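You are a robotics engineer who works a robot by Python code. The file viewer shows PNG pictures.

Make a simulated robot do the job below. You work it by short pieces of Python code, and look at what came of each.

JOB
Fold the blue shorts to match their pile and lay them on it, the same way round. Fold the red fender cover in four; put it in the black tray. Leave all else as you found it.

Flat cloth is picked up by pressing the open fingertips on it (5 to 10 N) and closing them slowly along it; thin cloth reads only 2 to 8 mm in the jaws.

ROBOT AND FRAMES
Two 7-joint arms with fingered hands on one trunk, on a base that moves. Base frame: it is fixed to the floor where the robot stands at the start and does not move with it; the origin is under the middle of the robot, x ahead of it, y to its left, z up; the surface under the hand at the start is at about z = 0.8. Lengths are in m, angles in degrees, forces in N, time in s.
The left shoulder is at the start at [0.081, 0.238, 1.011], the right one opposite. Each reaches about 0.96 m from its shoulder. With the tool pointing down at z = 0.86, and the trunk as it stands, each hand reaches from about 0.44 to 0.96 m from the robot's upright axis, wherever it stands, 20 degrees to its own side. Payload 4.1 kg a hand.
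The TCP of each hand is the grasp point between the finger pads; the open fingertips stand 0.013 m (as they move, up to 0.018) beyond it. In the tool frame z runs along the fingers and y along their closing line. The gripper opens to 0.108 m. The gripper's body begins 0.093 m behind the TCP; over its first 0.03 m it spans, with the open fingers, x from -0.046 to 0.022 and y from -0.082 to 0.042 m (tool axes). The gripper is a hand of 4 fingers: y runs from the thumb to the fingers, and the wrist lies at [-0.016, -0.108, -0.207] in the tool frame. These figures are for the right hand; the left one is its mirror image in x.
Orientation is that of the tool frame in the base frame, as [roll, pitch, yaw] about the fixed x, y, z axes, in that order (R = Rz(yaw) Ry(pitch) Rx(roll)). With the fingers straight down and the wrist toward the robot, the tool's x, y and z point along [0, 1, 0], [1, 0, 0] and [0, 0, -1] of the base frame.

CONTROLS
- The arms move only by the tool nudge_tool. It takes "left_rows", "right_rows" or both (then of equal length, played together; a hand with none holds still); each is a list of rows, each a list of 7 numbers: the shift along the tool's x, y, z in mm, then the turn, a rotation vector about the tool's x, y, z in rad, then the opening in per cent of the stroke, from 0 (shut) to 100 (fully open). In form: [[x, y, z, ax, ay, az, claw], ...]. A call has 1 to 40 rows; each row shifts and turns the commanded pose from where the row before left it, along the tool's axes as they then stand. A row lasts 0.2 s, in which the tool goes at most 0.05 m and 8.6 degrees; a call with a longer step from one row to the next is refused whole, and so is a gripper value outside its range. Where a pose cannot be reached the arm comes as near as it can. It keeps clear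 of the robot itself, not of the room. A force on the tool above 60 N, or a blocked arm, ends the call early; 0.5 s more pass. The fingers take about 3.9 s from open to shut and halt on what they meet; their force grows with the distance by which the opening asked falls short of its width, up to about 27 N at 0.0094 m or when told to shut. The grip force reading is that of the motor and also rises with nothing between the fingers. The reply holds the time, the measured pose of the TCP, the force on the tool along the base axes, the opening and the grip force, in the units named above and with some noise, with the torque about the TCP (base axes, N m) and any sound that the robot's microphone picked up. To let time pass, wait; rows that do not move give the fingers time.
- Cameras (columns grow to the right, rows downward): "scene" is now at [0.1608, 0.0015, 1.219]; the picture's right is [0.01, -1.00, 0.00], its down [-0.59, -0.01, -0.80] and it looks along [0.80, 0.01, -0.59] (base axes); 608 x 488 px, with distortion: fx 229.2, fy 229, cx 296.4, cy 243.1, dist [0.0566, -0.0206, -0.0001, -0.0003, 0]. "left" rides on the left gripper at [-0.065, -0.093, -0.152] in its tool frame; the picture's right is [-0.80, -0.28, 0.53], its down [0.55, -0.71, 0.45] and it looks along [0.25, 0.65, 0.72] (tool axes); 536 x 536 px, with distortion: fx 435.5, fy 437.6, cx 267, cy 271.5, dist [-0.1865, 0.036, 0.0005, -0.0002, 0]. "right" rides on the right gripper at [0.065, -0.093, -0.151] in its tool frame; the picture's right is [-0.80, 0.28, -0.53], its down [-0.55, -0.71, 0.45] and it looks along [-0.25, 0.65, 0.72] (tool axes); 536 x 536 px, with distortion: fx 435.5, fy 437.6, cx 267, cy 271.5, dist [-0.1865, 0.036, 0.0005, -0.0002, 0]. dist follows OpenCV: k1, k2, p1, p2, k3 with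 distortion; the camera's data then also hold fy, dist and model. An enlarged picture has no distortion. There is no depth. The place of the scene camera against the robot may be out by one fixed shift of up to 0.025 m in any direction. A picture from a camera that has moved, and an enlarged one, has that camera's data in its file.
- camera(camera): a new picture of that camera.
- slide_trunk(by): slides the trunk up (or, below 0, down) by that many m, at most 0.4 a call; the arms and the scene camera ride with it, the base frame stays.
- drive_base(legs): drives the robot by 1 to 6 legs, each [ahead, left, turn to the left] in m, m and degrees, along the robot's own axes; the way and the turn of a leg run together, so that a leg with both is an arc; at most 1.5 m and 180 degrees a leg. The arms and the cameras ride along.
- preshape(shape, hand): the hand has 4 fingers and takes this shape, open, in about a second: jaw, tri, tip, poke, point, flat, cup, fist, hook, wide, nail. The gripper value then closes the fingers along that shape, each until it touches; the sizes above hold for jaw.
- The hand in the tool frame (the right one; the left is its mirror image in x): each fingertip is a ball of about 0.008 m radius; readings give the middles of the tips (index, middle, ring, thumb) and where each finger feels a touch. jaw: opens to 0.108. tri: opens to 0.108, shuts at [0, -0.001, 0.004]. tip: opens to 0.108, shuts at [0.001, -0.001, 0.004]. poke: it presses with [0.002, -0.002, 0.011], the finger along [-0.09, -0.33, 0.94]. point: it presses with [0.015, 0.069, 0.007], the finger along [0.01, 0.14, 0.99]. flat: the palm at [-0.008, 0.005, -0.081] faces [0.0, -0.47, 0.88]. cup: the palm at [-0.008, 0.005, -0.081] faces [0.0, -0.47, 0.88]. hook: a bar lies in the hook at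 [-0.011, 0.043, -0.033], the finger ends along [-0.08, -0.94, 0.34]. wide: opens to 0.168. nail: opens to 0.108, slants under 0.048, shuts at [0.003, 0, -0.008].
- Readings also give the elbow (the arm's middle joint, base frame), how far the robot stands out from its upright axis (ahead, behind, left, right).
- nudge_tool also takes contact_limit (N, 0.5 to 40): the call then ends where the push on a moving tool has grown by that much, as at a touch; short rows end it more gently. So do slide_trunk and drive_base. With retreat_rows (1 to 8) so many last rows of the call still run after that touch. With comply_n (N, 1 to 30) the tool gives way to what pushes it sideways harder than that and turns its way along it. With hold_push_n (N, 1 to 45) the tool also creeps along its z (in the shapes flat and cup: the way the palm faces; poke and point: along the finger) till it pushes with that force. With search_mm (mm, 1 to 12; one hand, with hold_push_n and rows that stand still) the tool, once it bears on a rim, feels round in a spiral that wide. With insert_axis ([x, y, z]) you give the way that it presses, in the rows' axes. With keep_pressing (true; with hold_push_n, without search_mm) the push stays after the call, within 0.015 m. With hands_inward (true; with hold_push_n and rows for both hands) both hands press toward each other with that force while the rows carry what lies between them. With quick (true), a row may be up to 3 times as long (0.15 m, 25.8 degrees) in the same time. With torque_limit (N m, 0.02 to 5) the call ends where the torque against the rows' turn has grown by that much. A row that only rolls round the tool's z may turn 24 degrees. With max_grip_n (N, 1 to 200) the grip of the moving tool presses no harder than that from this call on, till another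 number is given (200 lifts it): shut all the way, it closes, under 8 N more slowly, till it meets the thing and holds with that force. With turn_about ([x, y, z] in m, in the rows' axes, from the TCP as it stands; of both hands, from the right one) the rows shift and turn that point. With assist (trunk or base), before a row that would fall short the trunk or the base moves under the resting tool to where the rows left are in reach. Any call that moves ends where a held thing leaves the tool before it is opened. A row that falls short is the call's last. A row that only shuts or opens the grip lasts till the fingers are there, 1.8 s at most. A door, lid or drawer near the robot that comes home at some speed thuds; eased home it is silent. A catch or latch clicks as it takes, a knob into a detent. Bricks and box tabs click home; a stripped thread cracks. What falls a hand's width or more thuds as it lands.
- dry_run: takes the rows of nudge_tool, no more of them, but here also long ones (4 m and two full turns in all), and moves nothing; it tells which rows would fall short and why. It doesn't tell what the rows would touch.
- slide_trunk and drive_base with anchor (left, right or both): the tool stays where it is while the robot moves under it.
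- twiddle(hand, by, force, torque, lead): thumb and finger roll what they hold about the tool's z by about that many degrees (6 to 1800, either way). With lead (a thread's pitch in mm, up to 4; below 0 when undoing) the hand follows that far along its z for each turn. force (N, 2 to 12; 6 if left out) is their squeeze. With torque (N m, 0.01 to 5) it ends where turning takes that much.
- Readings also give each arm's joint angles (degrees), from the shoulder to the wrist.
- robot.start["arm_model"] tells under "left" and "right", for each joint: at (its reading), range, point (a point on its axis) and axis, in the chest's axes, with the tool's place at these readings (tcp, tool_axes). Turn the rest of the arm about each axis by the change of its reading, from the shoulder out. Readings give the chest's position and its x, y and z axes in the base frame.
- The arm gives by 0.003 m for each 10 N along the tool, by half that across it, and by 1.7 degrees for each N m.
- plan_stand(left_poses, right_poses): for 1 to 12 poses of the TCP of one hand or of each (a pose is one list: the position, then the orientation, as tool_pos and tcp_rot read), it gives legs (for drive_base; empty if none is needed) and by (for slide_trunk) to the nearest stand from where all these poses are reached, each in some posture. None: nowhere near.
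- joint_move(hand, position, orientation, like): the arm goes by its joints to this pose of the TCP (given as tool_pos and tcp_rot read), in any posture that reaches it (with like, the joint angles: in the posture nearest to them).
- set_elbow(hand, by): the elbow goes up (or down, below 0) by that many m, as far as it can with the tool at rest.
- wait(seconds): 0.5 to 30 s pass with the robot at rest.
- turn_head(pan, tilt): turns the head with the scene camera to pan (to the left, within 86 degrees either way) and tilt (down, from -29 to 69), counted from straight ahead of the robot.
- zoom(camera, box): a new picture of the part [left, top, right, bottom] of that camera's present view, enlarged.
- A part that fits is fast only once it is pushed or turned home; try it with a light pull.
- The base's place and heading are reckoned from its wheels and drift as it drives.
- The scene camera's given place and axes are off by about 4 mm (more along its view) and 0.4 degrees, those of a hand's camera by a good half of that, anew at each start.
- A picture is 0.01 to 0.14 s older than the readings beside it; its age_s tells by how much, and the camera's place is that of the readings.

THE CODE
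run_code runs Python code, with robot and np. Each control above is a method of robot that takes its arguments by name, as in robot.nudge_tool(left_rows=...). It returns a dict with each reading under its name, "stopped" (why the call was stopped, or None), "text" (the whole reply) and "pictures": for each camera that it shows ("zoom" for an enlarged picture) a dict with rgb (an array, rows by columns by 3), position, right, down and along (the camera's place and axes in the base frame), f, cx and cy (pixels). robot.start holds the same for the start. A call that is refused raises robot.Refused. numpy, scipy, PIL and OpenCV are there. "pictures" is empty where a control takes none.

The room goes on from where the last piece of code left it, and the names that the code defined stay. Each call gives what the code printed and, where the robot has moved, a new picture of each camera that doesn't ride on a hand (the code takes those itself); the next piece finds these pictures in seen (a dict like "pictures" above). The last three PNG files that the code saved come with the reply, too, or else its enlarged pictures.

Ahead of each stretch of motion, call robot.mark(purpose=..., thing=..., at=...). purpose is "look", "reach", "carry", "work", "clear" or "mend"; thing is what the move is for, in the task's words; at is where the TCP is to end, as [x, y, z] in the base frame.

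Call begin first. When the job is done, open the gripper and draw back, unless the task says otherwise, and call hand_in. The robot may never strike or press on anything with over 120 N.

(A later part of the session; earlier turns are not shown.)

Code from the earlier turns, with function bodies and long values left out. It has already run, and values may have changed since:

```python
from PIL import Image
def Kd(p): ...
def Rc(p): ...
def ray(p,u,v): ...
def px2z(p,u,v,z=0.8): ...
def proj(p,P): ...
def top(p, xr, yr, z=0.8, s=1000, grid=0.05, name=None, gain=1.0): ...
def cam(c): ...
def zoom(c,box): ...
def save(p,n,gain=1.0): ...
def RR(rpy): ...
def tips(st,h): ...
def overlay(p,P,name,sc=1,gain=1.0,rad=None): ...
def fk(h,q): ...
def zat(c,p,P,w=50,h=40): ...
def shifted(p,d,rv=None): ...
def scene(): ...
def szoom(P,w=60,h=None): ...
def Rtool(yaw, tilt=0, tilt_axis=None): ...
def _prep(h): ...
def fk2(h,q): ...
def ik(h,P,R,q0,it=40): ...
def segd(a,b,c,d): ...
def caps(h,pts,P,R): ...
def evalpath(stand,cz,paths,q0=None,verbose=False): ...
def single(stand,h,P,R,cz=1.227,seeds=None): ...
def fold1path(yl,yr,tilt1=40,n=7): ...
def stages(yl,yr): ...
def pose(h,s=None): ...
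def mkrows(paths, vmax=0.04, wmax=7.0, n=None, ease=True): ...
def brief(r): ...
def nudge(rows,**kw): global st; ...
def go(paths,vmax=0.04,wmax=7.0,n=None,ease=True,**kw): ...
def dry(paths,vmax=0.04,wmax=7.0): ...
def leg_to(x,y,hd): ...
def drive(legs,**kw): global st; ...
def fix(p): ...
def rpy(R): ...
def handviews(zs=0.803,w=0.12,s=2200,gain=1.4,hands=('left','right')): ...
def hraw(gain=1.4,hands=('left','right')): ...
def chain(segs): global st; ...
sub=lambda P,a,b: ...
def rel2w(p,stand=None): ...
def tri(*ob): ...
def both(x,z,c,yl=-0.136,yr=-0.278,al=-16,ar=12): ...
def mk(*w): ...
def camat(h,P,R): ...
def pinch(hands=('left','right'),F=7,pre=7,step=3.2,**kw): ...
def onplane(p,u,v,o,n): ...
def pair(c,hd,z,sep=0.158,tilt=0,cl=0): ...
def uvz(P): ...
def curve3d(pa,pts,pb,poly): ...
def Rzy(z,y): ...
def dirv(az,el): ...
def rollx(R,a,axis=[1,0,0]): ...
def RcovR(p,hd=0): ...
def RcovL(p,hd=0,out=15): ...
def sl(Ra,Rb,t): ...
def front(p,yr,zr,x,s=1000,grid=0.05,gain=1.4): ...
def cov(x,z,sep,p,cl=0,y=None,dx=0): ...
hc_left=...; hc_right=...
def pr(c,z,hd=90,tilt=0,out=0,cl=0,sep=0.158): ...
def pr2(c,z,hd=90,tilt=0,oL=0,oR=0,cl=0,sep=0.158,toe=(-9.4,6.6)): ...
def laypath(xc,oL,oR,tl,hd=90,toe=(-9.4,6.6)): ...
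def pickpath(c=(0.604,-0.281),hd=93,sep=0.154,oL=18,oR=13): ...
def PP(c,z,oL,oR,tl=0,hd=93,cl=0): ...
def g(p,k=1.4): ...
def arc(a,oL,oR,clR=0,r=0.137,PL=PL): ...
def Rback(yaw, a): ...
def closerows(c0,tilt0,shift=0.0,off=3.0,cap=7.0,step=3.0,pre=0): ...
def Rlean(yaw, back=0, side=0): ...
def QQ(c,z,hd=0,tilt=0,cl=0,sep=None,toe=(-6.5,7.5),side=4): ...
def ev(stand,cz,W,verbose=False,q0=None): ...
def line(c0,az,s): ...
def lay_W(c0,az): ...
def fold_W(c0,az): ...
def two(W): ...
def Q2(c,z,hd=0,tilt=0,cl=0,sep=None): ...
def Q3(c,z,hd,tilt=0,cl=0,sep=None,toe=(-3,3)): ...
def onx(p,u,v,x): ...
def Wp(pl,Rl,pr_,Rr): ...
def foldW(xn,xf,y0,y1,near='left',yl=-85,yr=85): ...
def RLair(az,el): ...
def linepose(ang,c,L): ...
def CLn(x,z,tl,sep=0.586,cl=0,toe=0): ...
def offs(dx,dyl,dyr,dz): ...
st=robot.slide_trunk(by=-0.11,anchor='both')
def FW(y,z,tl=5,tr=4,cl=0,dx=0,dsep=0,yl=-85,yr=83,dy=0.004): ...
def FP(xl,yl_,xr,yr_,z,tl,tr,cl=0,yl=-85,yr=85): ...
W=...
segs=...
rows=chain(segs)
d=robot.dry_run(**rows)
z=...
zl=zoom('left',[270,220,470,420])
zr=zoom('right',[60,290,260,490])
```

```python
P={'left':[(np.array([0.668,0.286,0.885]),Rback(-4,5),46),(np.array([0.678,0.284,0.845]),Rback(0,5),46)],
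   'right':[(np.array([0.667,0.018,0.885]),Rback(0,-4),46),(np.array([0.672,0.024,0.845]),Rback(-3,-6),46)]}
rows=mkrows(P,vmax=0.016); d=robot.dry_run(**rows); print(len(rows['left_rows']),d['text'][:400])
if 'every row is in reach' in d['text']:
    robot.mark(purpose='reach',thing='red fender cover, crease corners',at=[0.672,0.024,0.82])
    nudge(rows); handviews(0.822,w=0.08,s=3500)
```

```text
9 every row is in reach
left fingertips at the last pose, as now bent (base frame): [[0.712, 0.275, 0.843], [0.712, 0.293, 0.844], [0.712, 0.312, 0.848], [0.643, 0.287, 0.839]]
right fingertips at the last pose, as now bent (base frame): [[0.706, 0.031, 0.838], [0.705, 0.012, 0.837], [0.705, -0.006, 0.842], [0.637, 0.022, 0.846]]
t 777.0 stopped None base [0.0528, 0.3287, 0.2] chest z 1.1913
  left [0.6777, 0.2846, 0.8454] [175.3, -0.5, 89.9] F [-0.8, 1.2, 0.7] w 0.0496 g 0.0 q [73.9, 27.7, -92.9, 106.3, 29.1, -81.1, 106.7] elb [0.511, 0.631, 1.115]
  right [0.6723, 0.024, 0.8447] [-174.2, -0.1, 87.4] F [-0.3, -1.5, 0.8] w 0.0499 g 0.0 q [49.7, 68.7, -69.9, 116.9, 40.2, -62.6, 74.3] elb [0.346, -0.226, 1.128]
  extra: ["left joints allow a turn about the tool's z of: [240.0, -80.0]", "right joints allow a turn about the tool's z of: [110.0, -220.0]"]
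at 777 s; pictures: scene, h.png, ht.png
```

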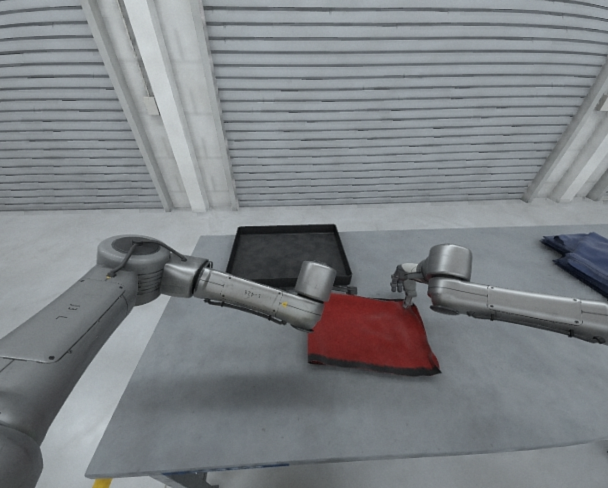

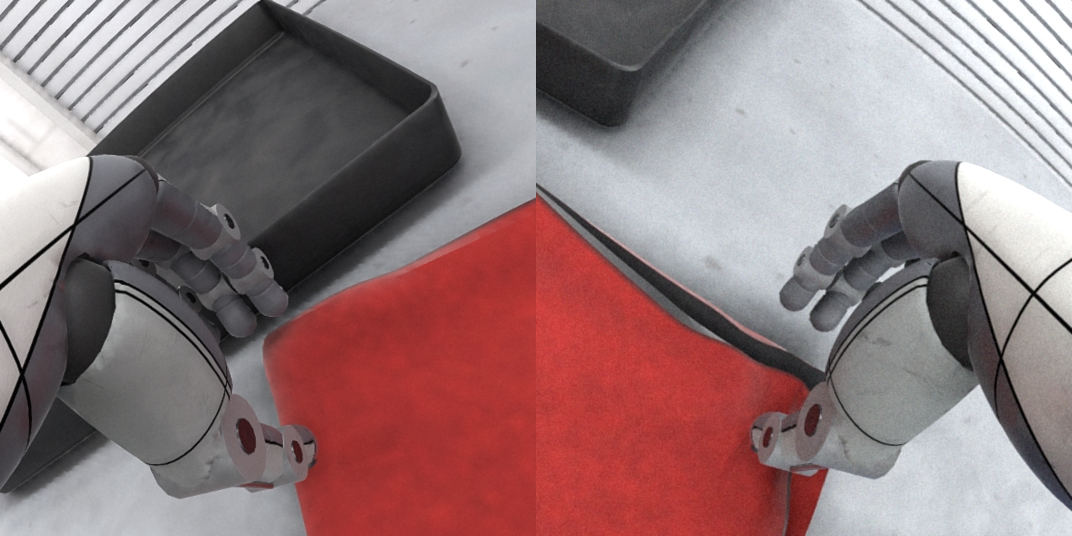

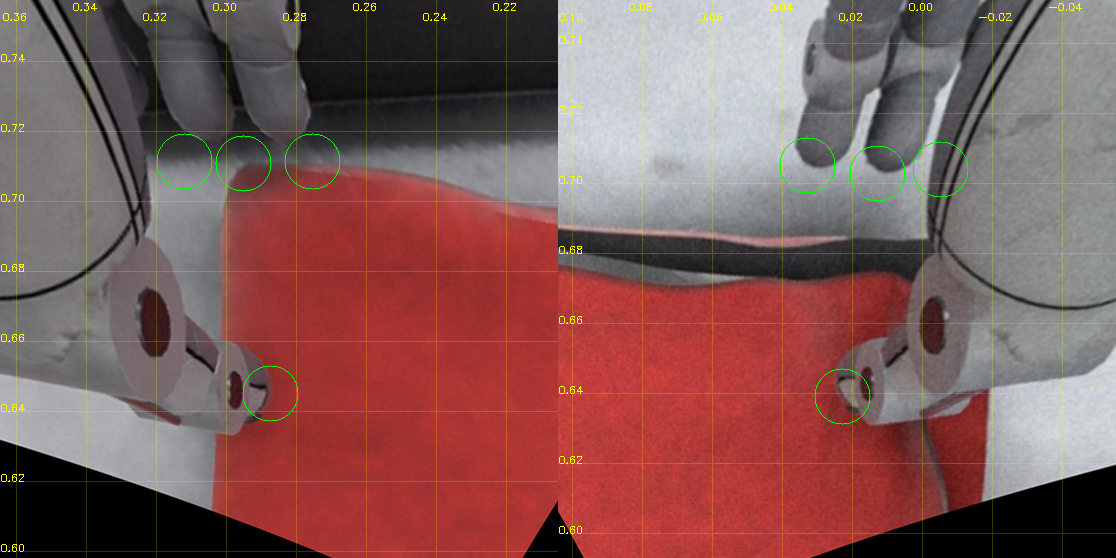

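```python
print('vertex',tri((zl,100,298),(hc_left,266,340)))
go({'left':[(np.array([0.683,0.277,0.829]),Rback(0,8),37)],'right':[(np.array([0.671,0.025,0.826]),Rback(-3,-5),46)]},n=5)
robot.mark(purpose='work',thing='red fender cover, taking it up',at=[0.634,0.025,0.818])
Pl,Pr=np.array([0.683,0.277,0.829]),np.array([0.671,0.025,0.826])
segs=[({'left':[(Pl+[-0.014,0,0],Rback(0,7),44),(Pl+[-0.019,0,-0.006],Rback(0,-5),49)],'right':[(Pr+[-0.007,0,0],Rback(-3,-5),46),(Pr+[-0.010,0,0],Rback(-3,-6),46)]},dict(n=8,ease=False)),
      ({'left':[(Pl+[-0.037,0,-0.006],Rback(0,-10),0)],'right':[(Pr+[-0.027,0,0],Rback(-3,-10),0)]},dict(n=16,ease=False))]
rows=chain(segs)
for h,c in (('left',37),('right',46)): rows[h+'_rows']=[[0,0,0,0,0,0,c]]*7+rows[h+'_rows']+[[0,0,0,0,0,0,0]]*2
d=robot.dry_run(**rows); print(len(rows['left_rows']),d['text'][:100])
if 'every row is in reach' in d['text']:
    nudge(rows,hold_push_n=7,max_grip_n=20)
    print(tips(st,'left').round(3),tips(st,'right').round(3))
    zl=zoom('left',[190,240,450,500]); zr=zoom('right',[86,240,346,500])
    Image.fromarray(np.hstack([g(zl,1.4),g(zr,1.5)])).save('a.png')
```

```text
vertex (array([0.7055, 0.294 , 0.8254]), [1.7, 0.9])
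rows 5
t 778.5 stopped None base [0.0528, 0.3287, 0.2] chest z 1.1916
  left [0.6826, 0.277, 0.8291] [172.0, 0.4, 90.2] F [1.5, 1.0, 0.6] w 0.0336 g 2.4 q [72.6, 25.9, -95.3, 103.9, 23.8, -80.4, 109.9] elb [0.509, 0.623, 1.102]
  right [0.6705, 0.0244, 0.8262] [-174.7, 0.3, 86.9] F [-0.3, 0.6, 0.7] w 0.0499 g 0.1 q [47.8, 67.4, -70.5, 115.9, 36.7, -62.3, 75.6] elb [0.345, -0.223, 1.115]
  extra: ["left joints allow a turn about the tool's z of: [240.0, -80.0]", "right joints allow a turn about the tool's z of: [110.0, -220.0]"]
33 every row is in reach
left fingertips at the last pose, as now bent (base frame): [[0.669, 0.268, 0.
t 785.6 stopped None base [0.0528, 0.3288, 0.2] chest z 1.1916
  left [0.6461, 0.277, 0.8173] [-170.3, -0.3, 90.1] F [1.9, 1.4, 6.2] w 0.0102 g 19.9 q [72.6, 26.0, -89.0, 103.5, 43.8, -79.1, 100.7] elb [0.51, 0.622, 1.105]
  right [0.6433, 0.0252, 0.8146] [-170.9, -0.4, 86.7] F [1.3, 0.0, 8.0] w 0.0096 g 19.7 q [46.3, 68.4, -70.4, 118.1, 39.5, -63.0, 75.4] elb [0.336, -0.228, 1.114]
  extra: ['left_mean force: [2.02, 1.53, 6.78]', 'right_mean force: [1.6, -0.06, 7.88]', 'right_touch: [[0.0041, 0.0143, 0.0131], -, -, -]', "left joints allow a turn about the tool's z of: [70.0, -120.0]", "right joints allow a turn about the tool's z of: [110.0, -220.0]"]
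[[0.658 0.268 0.812]
 [0.656 0.287 0.814]
 [0.656 0.305 0.815]
 [0.646 0.275 0.818]] [[ 0.655  0.033  0.809]
 [ 0.655  0.014  0.809]
 [ 0.651 -0.002  0.813]
 [ 0.639  0.028  0.814]]
at 786 s; pictures: scene, a.png
```

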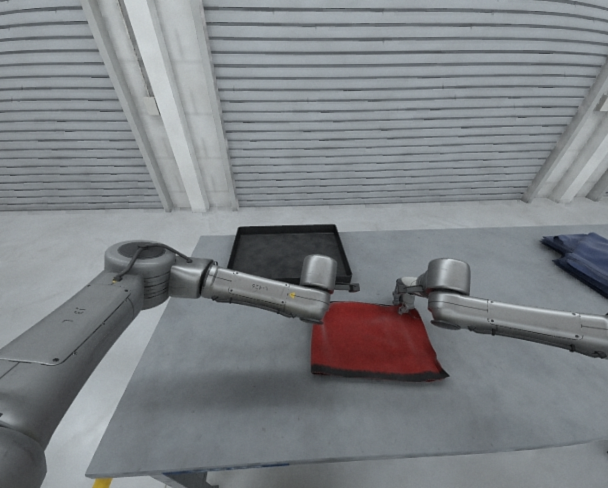

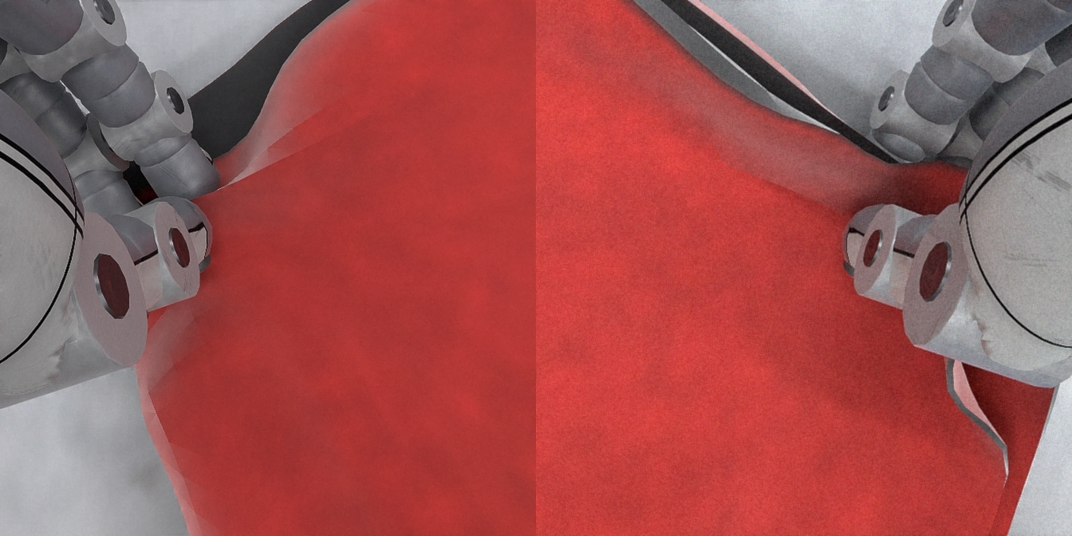

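```python
Pl,Rl=pose('left'); Pr,Rr=pose('right')
go({'left':[(Pl+[0,0,0.03],Rl,0)],'right':[(Pr+[0,0,0.02],Rr,0)]},n=4)
print(st['left_fingertips'])
hraw(); zl=zoom('left',[170,220,450,500]); save(zl,'a.png',1.5)
```

```text
rows 4
t 787.3 stopped None base [0.0528, 0.3287, 0.2] chest z 1.1916
  left [0.6457, 0.2771, 0.8446] [-170.1, -0.3, 90.1] F [0.1, 1.2, 0.2] w 0.0019 g 20.2 q [74.3, 27.1, -86.9, 105.8, 46.3, -81.3, 100.2] elb [0.513, 0.626, 1.119]
  right [0.6427, 0.0252, 0.831] [-170.2, -0.3, 86.8] F [-1.6, 0.3, 0.6] w 0.009 g 20.2 q [47.8, 69.4, -69.6, 119.5, 42.5, -64.5, 74.7] elb [0.338, -0.23, 1.124]
  extra: ["left joints allow a turn about the tool's z of: [170.0, -100.0]", "right joints allow a turn about the tool's z of: [110.0, -220.0]"]
[[-0.0099, 0.0135, 0.0047], [0.0101, 0.0058, 0.0022], [0.0264, 0.0056, 0.001], [-0.0038, 0.0022, 0.0004]]
at 788 s; pictures: scene, h.png, a.png
```

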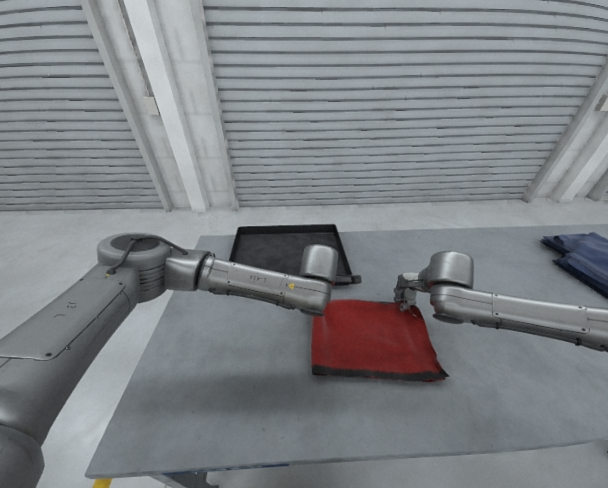

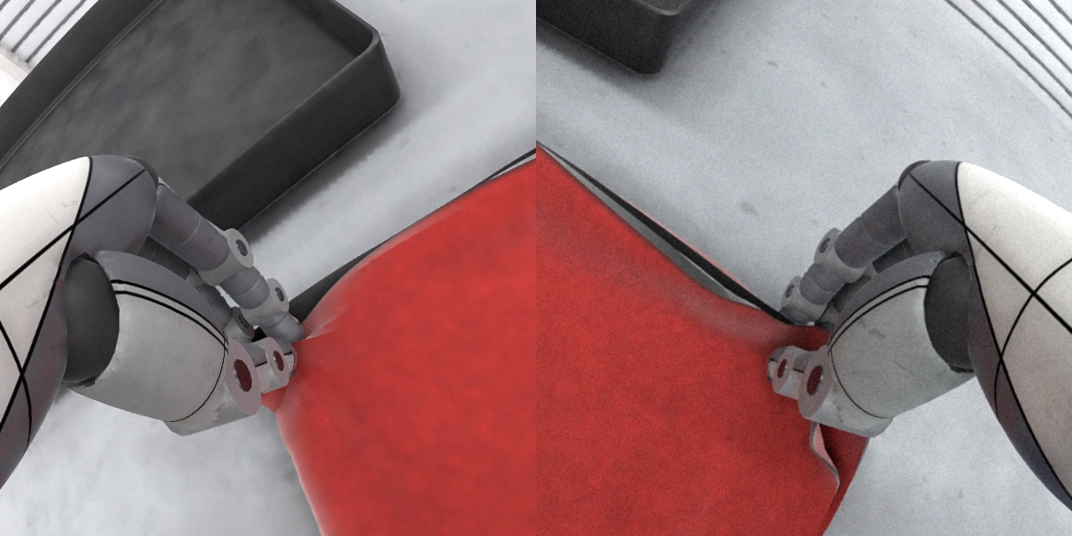

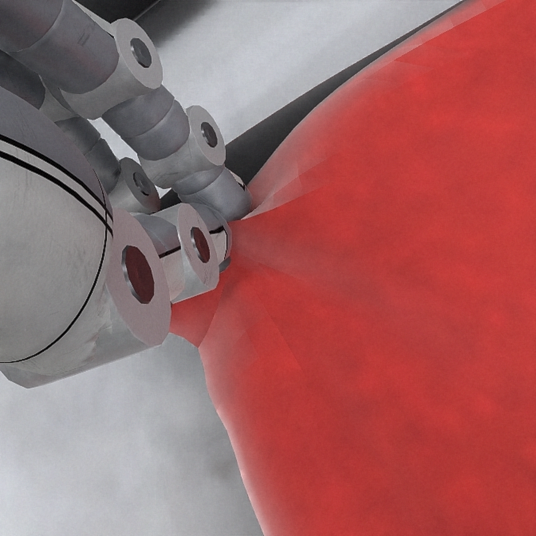

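```python
robot.mark(purpose='mend',thing='red fender cover, only the top layer caught',at=[0.645,0.277,0.816])
Pl,Rl=pose('left')
rows=chain([({'left':[(np.array([0.648,0.277,0.836]),Rback(0,-8),12)]},dict(n=4,ease=False)),({'left':[(np.array([0.660,0.275,0.846]),Rback(0,-6),36),(np.array([0.666,0.273,0.842]),Rback(0,-6),54)]},dict(n=10,ease=False))])
nudge(rows); handviews(0.815,w=0.08,s=4000,hands=('left',))
```

```text
t 791.3 stopped None base [0.0528, 0.3287, 0.2] chest z 1.1913
  left [0.6659, 0.2727, 0.842] [-173.8, 0.0, 90.1] F [-0.4, 0.2, 0.3] w 0.0534 g 0.1 q [74.5, 26.3, -88.3, 103.3, 42.4, -79.6, 100.8] elb [0.513, 0.62, 1.118]
  right [0.6428, 0.0252, 0.8309] [-170.2, -0.4, 86.7] F [-1.3, -0.1, 0.6] w 0.0067 g 19.8 q [47.9, 69.4, -69.6, 119.5, 42.5, -64.5, 74.7] elb [0.338, -0.23, 1.124]
  extra: ["left joints allow a turn about the tool's z of: [70.0, -100.0]"]
at 791 s; pictures: scene, h.png, ht.png
```

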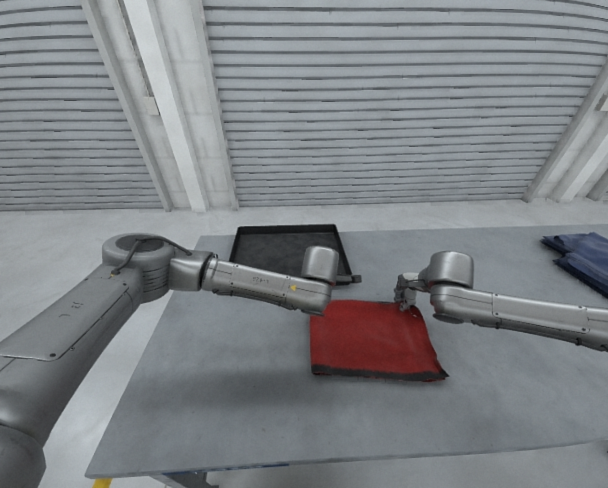

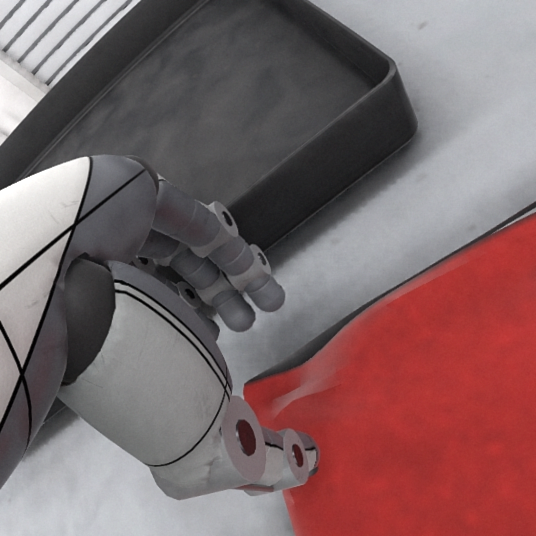

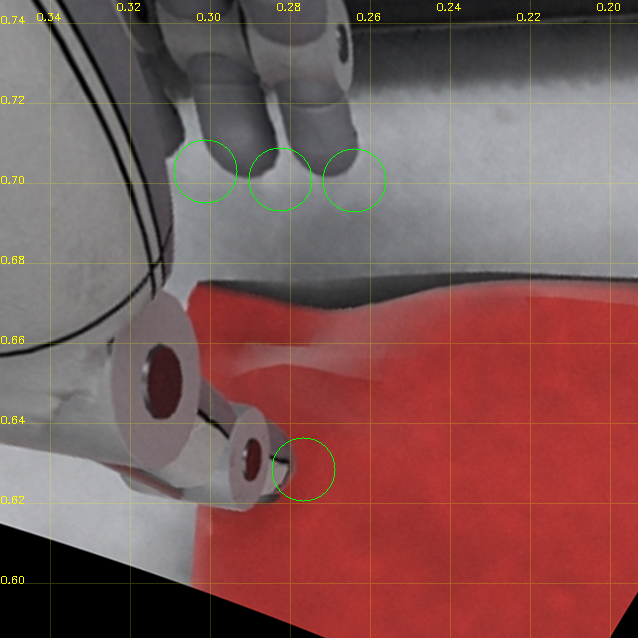

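```python
P0=np.array([0.653,0.247,0.823])
go({'left':[(np.array([0.657,0.255,0.838]),Rback(0,-6),56),(P0,Rback(0,-5.5),56)]},n=5)
rows=chain([({'left':[(pose('left')[0]+[-0.024,0,0],Rback(0,-12),0)]},dict(n=19,ease=False))])
rows['left_rows']=[[0,0,0,0,0,0,56]]*7+rows['left_rows']+[[0,0,0,0,0,0,0]]*2
nudge(rows,hold_push_n=9,max_grip_n=20)
print(tips(st,'left').round(3),st['left_fingertips'])
zl=zoom('left',[170,220,450,500]); save(zl,'a.png',1.5)
```

```text
rows 5
t 792.8 stopped None base [0.0528, 0.3287, 0.2] chest z 1.1913
  left [0.6537, 0.2465, 0.8231] [-174.7, 0.4, 89.6] F [0.4, 0.1, 0.6] w 0.0602 g 0.1 q [73.1, 22.3, -89.4, 101.3, 39.3, -80.0, 102.7] elb [0.512, 0.598, 1.1]
  right [0.6429, 0.0252, 0.8308] [-170.2, -0.4, 86.7] F [-1.3, -0.2, 0.8] w 0.0067 g 20.2 q [47.9, 69.4, -69.6, 119.5, 42.5, -64.5, 74.7] elb [0.338, -0.23, 1.124]
  extra: ["left joints allow a turn about the tool's z of: [70.0, -60.0]"]
t 798.9 stopped None base [0.0528, 0.3287, 0.2] chest z 1.1913
  left [0.6299, 0.2469, 0.8144] [-168.4, 0.0, 90.2] F [2.2, 0.0, 10.1] w 0.0131 g 19.9 q [72.0, 21.9, -87.4, 101.7, 45.2, -81.3, 101.0] elb [0.51, 0.597, 1.093]
  right [0.6423, 0.0249, 0.8309] [-170.2, -0.3, 86.7] F [-1.5, 0.1, 1.1] w 0.0064 g 20.2 q [47.8, 69.5, -69.6, 119.5, 42.4, -64.5, 74.6] elb [0.337, -0.23, 1.1241]
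  extra: ['left_mean force: [2.26, -0.06, 9.15]', 'left_touch: [[-0.0041, 0.0138, 0.0119], -, -, -]', 'right_mean force: [-1.44, 0.14, 1.03]', "left joints allow a turn about the tool's z of: [160.0, -60.0]"]
[[0.642 0.237 0.808]
 [0.643 0.258 0.809]
 [0.64  0.274 0.811]
 [0.625 0.245 0.815]] [[-0.0099, 0.013, 0.0039], [0.0114, 0.0139, 0.0031], [0.0267, 0.0104, 0.0011], [-0.0018, -0.005, 0.0005]]
at 799 s; pictures: scene, a.png
```

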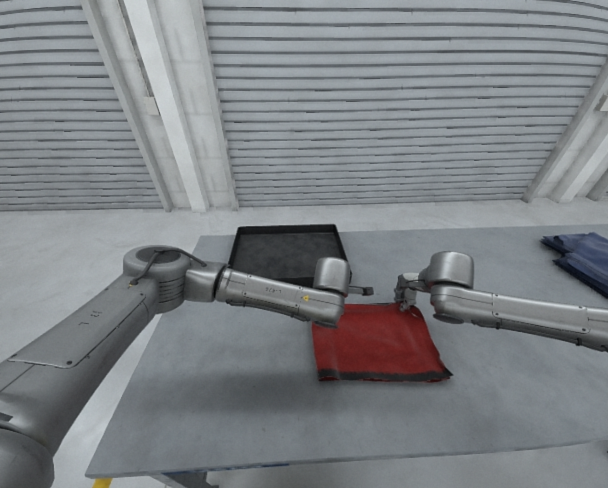

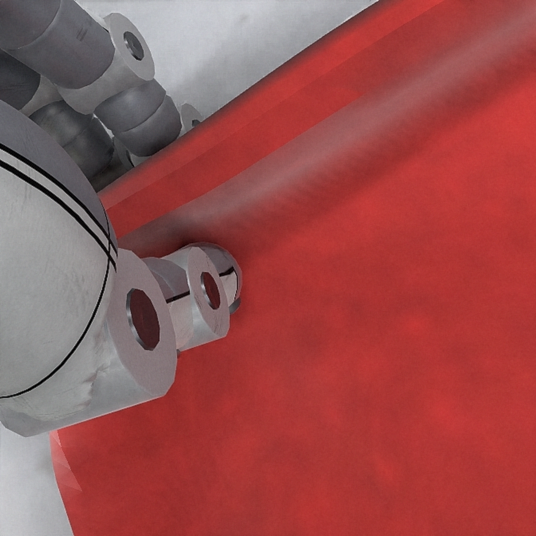

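```python
def CP(x,y,z,tl=-10,cl=0,sep=0.222,dx=0.0,toe=0): return ((np.array([x-dx,y+sep/2,z]),Rback(-toe,tl-1),cl),(np.array([x+dx,y-sep/2,z]),Rback(toe-2,tl),cl))
W=[CP(0.634,0.136,0.875,dx=0.005),CP(0.615,0.138,0.98,-8,dx=0.002),CP(0.605,0.17,1.05,-6),CP(0.605,0.335,1.06,-5,toe=3)]
rows=mkrows(two(W),vmax=0.02); d=robot.dry_run(**rows); print(len(rows['left_rows']),d['text'][:400])
if 'every row is in reach' in d['text']:
    robot.mark(purpose='carry',thing='red fender cover',at=[0.99,0.257,0.83])
    nudge(rows); hraw()
    z=szoom([0.62,0.34,0.96],130,104); Image.fromarray(g(z,1.6)).resize((1216,976),Image.BICUBIC).save('a.png')
```

```text
26 every row is in reach
left fingertips at the last pose, as now bent (base frame): [[0.617, 0.435, 1.052], [0.619, 0.455, 1.053], [0.617, 0.472, 1.055], [0.6, 0.443, 1.058]]
right fingertips at the last pose, as now bent (base frame): [[0.617, 0.232, 1.053], [0.617, 0.214, 1.054], [0.612, 0.197, 1.057], [0.601, 0.226, 1.058]]
t 805.4 stopped None base [0.0528, 0.3288, 0.2] chest z 1.1917
  left [0.6055, 0.4457, 1.0574] [-173.5, -0.2, 87.2] F [-0.8, 0.1, -0.8] w 0.0054 g 20.1 q [79.3, 59.1, -65.5, 135.1, 65.3, -90.5, 89.2] elb [0.446, 0.798, 1.235]
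  right [0.6046, 0.2245, 1.0586] [-174.9, 0.3, 91.0] F [-0.2, -0.9, -0.2] w 0.0064 g 20.1 q [78.6, 55.7, -64.4, 135.2, 63.2, -94.5, 92.6] elb [0.458, -0.128, 1.225]
  extra: ["left joints allow a turn about the tool's z of: [250.0, -90.0]", "right joints allow a turn about the tool's z of: [130.0, -250.0]"]
at 806 s; pictures: scene, h.png, a.png
```

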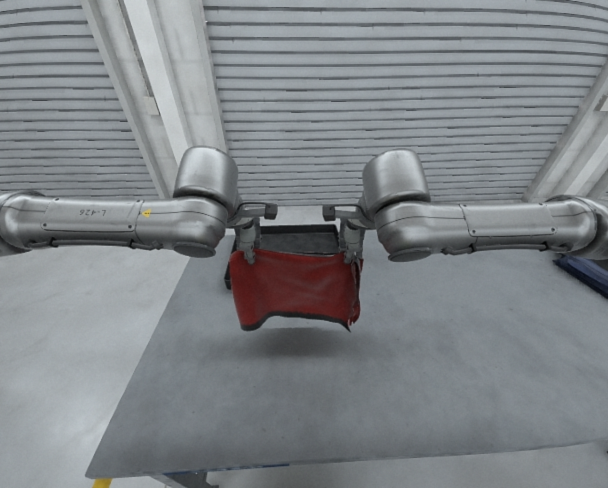

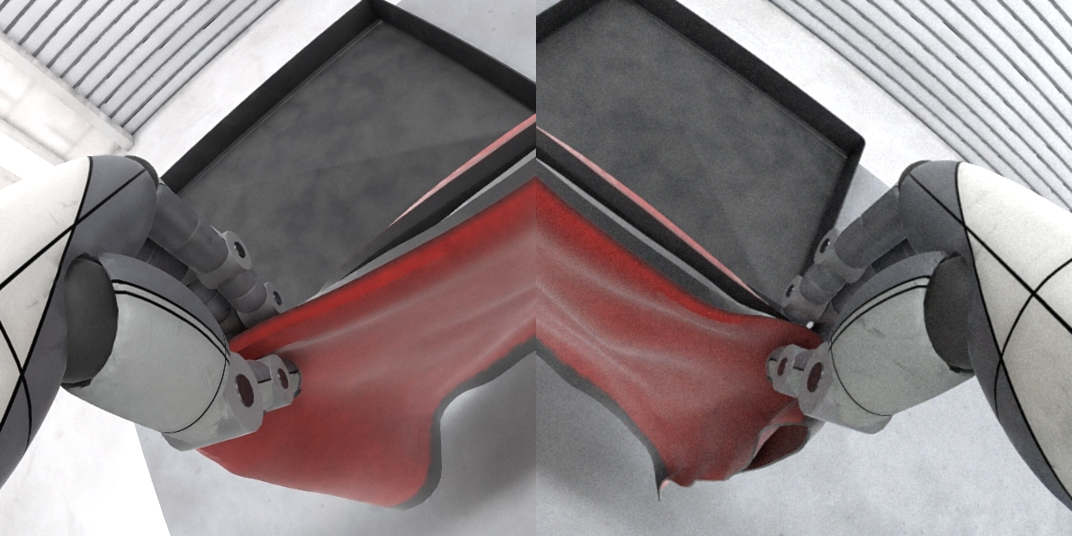

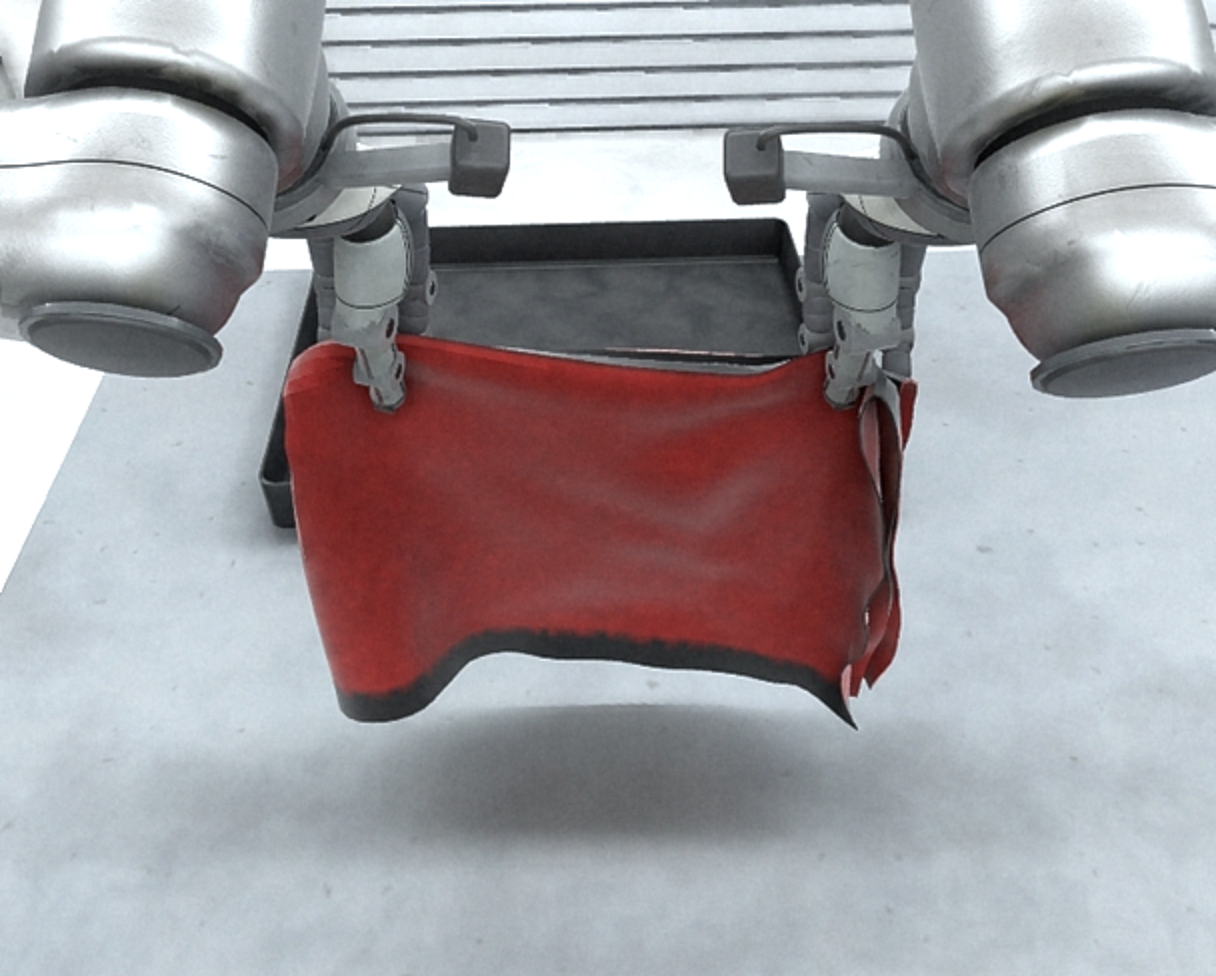

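```python
drive([leg_to(0.122,0.355,0.2)])
print(pose('left')[0],pose('right')[0])
def CP(x,y,z,tl=-6,cl=0,sep=0.233,hd=2,toe=3):
    e=np.array([-np.sin(np.radians(hd)),np.cos(np.radians(hd)),0])*sep/2; c=np.array([x,y,z])
    return ((c+e,Rback(hd-toe,tl),cl),(c-e,Rback(hd+toe,tl),cl))
W=[CP(0.685,0.363,1.02,-6,sep=0.23),CP(0.73,0.364,0.992,-7),CP(0.80,0.366,0.96,-7),CP(0.87,0.368,0.925,-6)]
rows=mkrows(two(W),vmax=0.015); d=robot.dry_run(**rows); print(len(rows['left_rows']),d['text'][:400])
if 'every row is in reach' in d['text']:
    nudge(rows); hraw()
    z=szoom([0.85,0.37,0.87],100,80); Image.fromarray(g(z,1.6)).resize((1216,976),Image.BICUBIC).save('a.png')
```

```text
t 807.3 stopped None base [0.1211, 0.3538, 0.0] chest z 1.1917
  left [0.6739, 0.4708, 1.0575] [-173.6, -0.2, 87.2] F [0.2, 0.4, 1.2] w 0.0054 g 20.5 q [79.3, 59.0, -65.5, 135.2, 65.3, -90.6, 89.3] elb [0.516, 0.824, 1.235]
  right [0.6735, 0.2504, 1.0588] [-174.9, 0.3, 91.0] F [-0.2, 0.0, 1.1] w 0.0064 g 19.6 q [78.7, 55.7, -64.4, 135.2, 63.2, -94.5, 92.6] elb [0.527, -0.102, 1.225]
[0.6739 0.4708 1.0575] [0.6735 0.2504 1.0588]
22 every row is in reach
left fingertips at the last pose, as now bent (base frame): [[0.876, 0.476, 0.92], [0.877, 0.494, 0.92], [0.874, 0.511, 0.924], [0.86, 0.482, 0.924]]
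right fingertips at the last pose, as now bent (base frame): [[0.886, 0.261, 0.919], [0.887, 0.243, 0.92], [0.884, 0.225, 0.924], [0.87, 0.253, 0.925]]
t 812.5 stopped None base [0.1212, 0.3538, 0.0] chest z 1.1919
  left [0.8657, 0.483, 0.9248] [-173.8, 0.0, 88.8] F [-0.2, -2.7, 1.2] w 0.0054 g 20.3 q [72.4, 44.5, -74.0, 94.5, 53.5, -70.4, 69.6] elb [0.553, 0.76, 1.156]
  right [0.8735, 0.253, 0.9249] [-173.8, -0.1, 95.2] F [-1.2, 2.4, 1.4] w 0.0064 g 20.4 q [72.1, 40.4, -71.6, 91.0, 53.3, -70.4, 64.7] elb [0.562, -0.03, 1.144]
  extra: ["left joints allow a turn about the tool's z of: [100.0, -70.0]", "right joints allow a turn about the tool's z of: [70.0, -90.0]"]
at 813 s; pictures: scene, h.png, a.png
```

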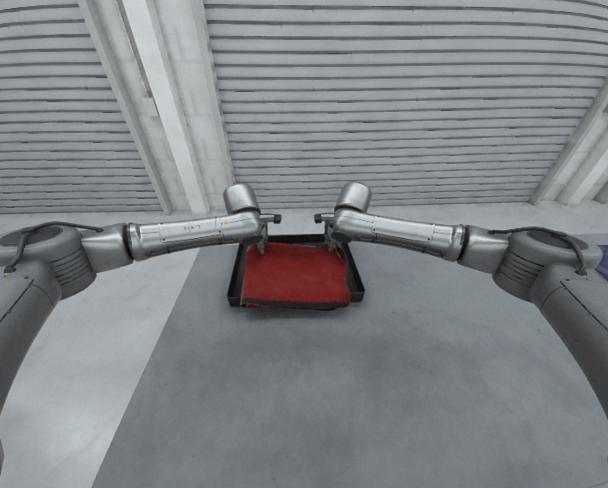

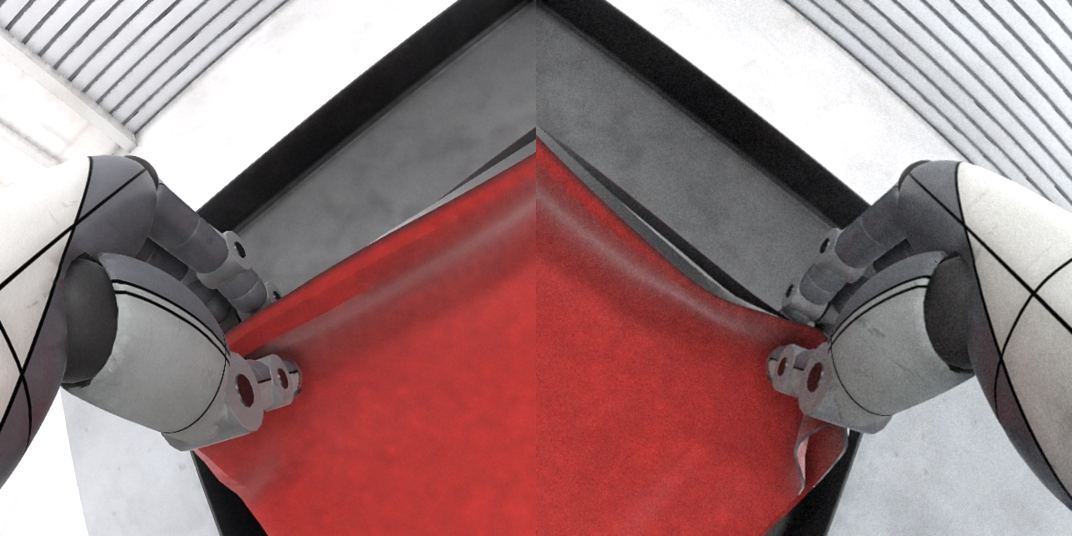

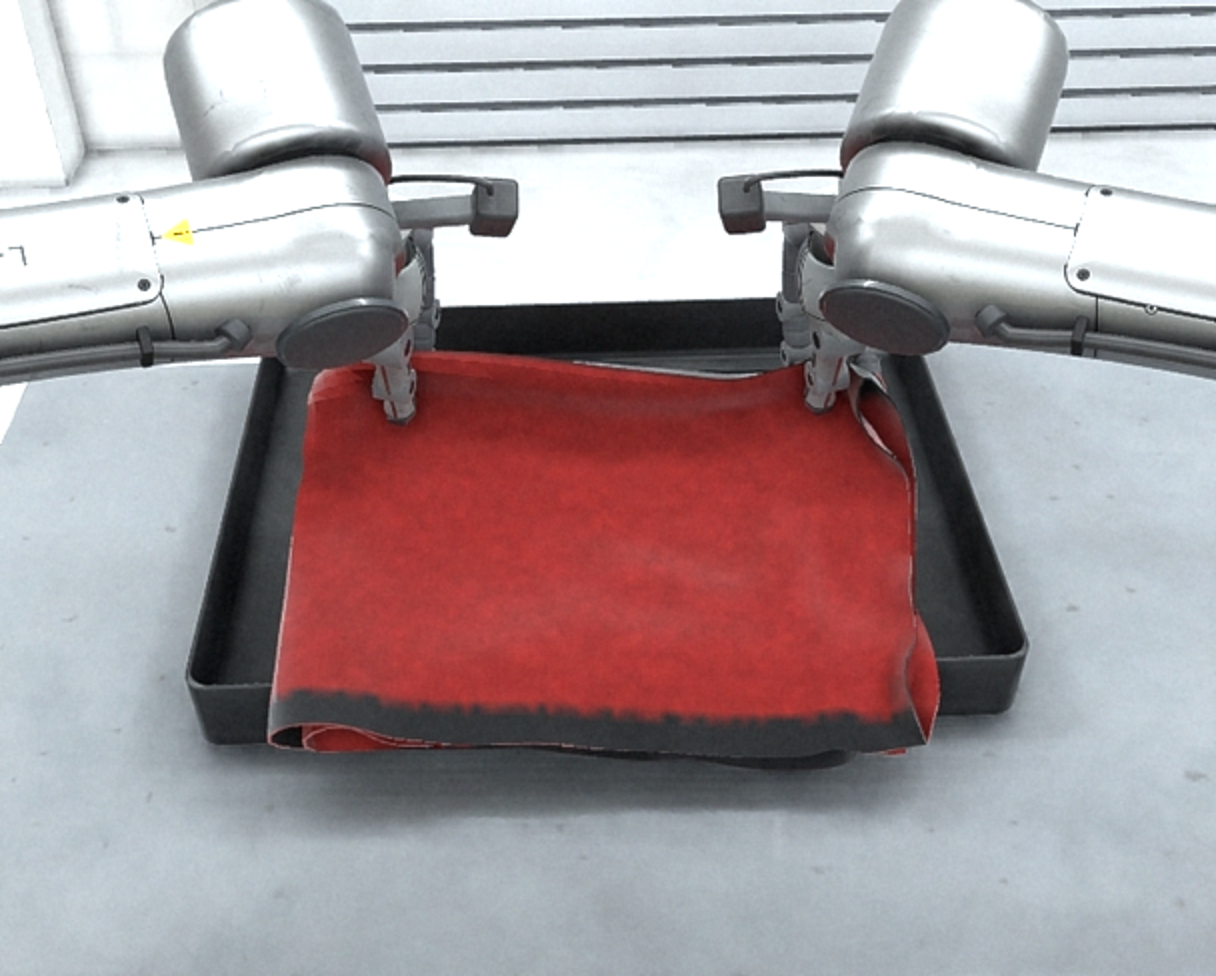

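```python
W=[CP(0.925,0.369,0.892,-5,sep=0.229),CP(0.965,0.370,0.856,-4,sep=0.228),CP(0.978,0.371,0.832,-4,sep=0.227)]
rows=mkrows(two(W),vmax=0.013); d=robot.dry_run(**rows); print(len(rows['left_rows']),d['text'][:400])
if 'every row is in reach' in d['text']:
    nudge(rows); hraw()
    z=szoom([0.88,0.37,0.84],85,68); Image.fromarray(g(z,1.6)).resize((1216,976),Image.BICUBIC).save('a.png')
```

```text
15 every row is in reach
left fingertips at the last pose, as now bent (base frame): [[0.985, 0.478, 0.828], [0.986, 0.496, 0.828], [0.982, 0.513, 0.832], [0.969, 0.485, 0.831]]
right fingertips at the last pose, as now bent (base frame): [[0.995, 0.265, 0.827], [0.996, 0.247, 0.828], [0.993, 0.23, 0.831], [0.979, 0.257, 0.832]]
t 816.2 stopped None base [0.1212, 0.3538, 0.0] chest z 1.1918
  left [0.9752, 0.4859, 0.8322] [-176.0, 0.2, 89.2] F [0.5, -1.5, 1.3] w 0.0054 g 19.8 q [70.9, 27.0, -75.9, 55.7, 54.5, -53.1, 53.2] elb [0.577, 0.657, 1.103]
  right [0.984, 0.2563, 0.8323] [-176.3, 0.0, 95.0] F [-0.5, 2.2, 1.5] w 0.0064 g 19.7 q [72.2, 21.4, -74.6, 48.6, 56.3, -51.4, 46.5] elb [0.581, 0.088, 1.101]
  extra: ["left joints allow a turn about the tool's z of: [30.0, -40.0]", "right joints allow a turn about the tool's z of: [30.0, -20.0]"]
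at 816 s; pictures: scene, h.png, a.png
```

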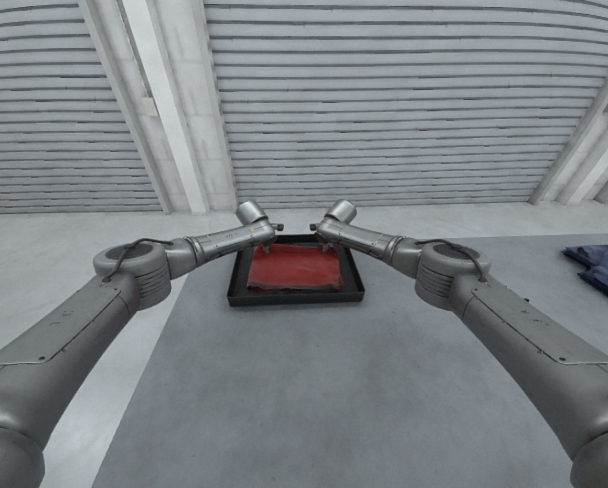

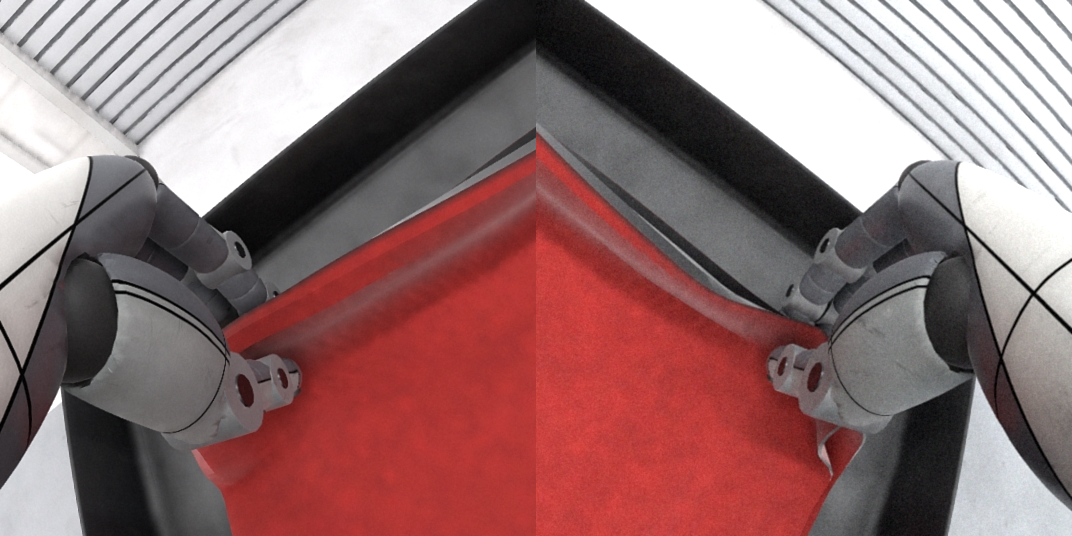

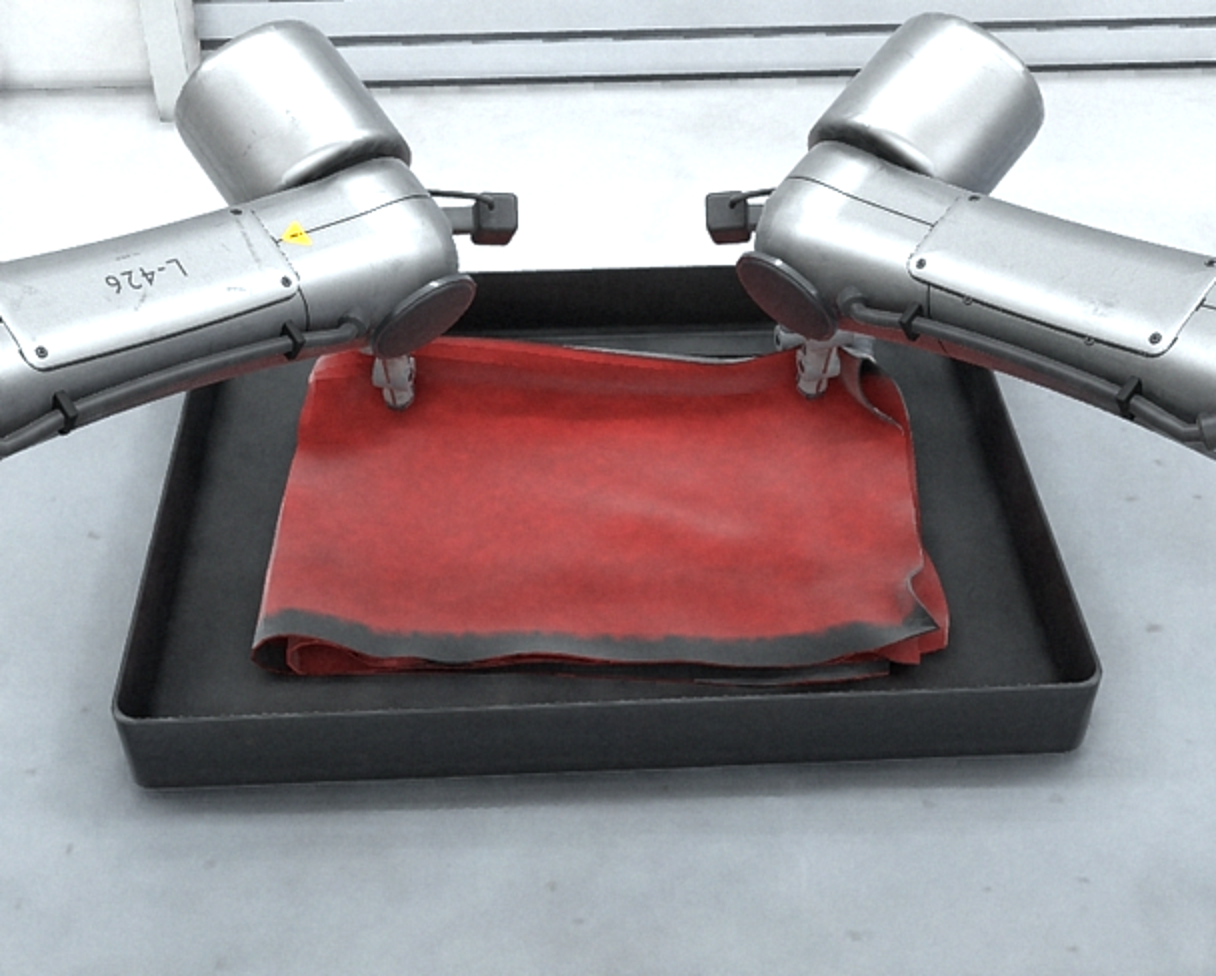

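```python
segs=[(two([CP(0.982,0.371,0.828,0,cl=6,sep=0.227),CP(0.993,0.371,0.829,8,cl=28,sep=0.227)]),dict(n=9,ease=False)),
      (two([CP(1.000,0.371,0.845,12,cl=28,sep=0.227),CP(1.008,0.371,0.875,14,cl=28,sep=0.227),CP(0.99,0.371,0.915,14,cl=24,sep=0.24)]),dict(vmax=0.014))]
rows=chain(segs); d=robot.dry_run(**rows); print(len(rows['left_rows']),d['text'][:400])
if 'every row is in reach' in d['text']:
    robot.mark(purpose='clear',thing='red fender cover',at=[0.994,0.251,0.915])
    nudge(rows); hraw()
    z=szoom([0.88,0.37,0.84],85,68); Image.fromarray(g(z,1.6)).resize((1216,976),Image.BICUBIC).save('a.png')
```

```text
18 every row is in reach
left fingertips at the last pose, as now bent (base frame): [[0.998, 0.483, 0.913], [0.997, 0.501, 0.914], [0.993, 0.518, 0.917], [0.98, 0.489, 0.912]]
right fingertips at the last pose, as now bent (base frame): [[1.007, 0.26, 0.914], [1.007, 0.242, 0.914], [1.003, 0.224, 0.916], [0.99, 0.252, 0.913]]
t 820.3 stopped None base [0.1212, 0.3538, 0.0] chest z 1.1925
  left [0.9857, 0.4906, 0.9154] [166.0, -0.3, 89.2] F [0.5, 0.8, 0.3] w 0.0237 g 0.0 q [68.9, 36.7, -74.8, 74.6, 30.1, -52.3, 72.4] elb [0.562, 0.721, 1.115]
  right [0.9942, 0.2503, 0.9149] [166.3, 0.0, 94.8] F [-1.0, 0.3, 1.4] w 0.0262 g 0.0 q [69.7, 32.6, -73.5, 70.2, 32.1, -49.8, 67.4] elb [0.57, 0.013, 1.11]
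  extra: ["left joints allow a turn about the tool's z of: [40.0, -80.0]", "right joints allow a turn about the tool's z of: [70.0, -30.0]"]
at 820 s; pictures: scene, h.png, a.png
```

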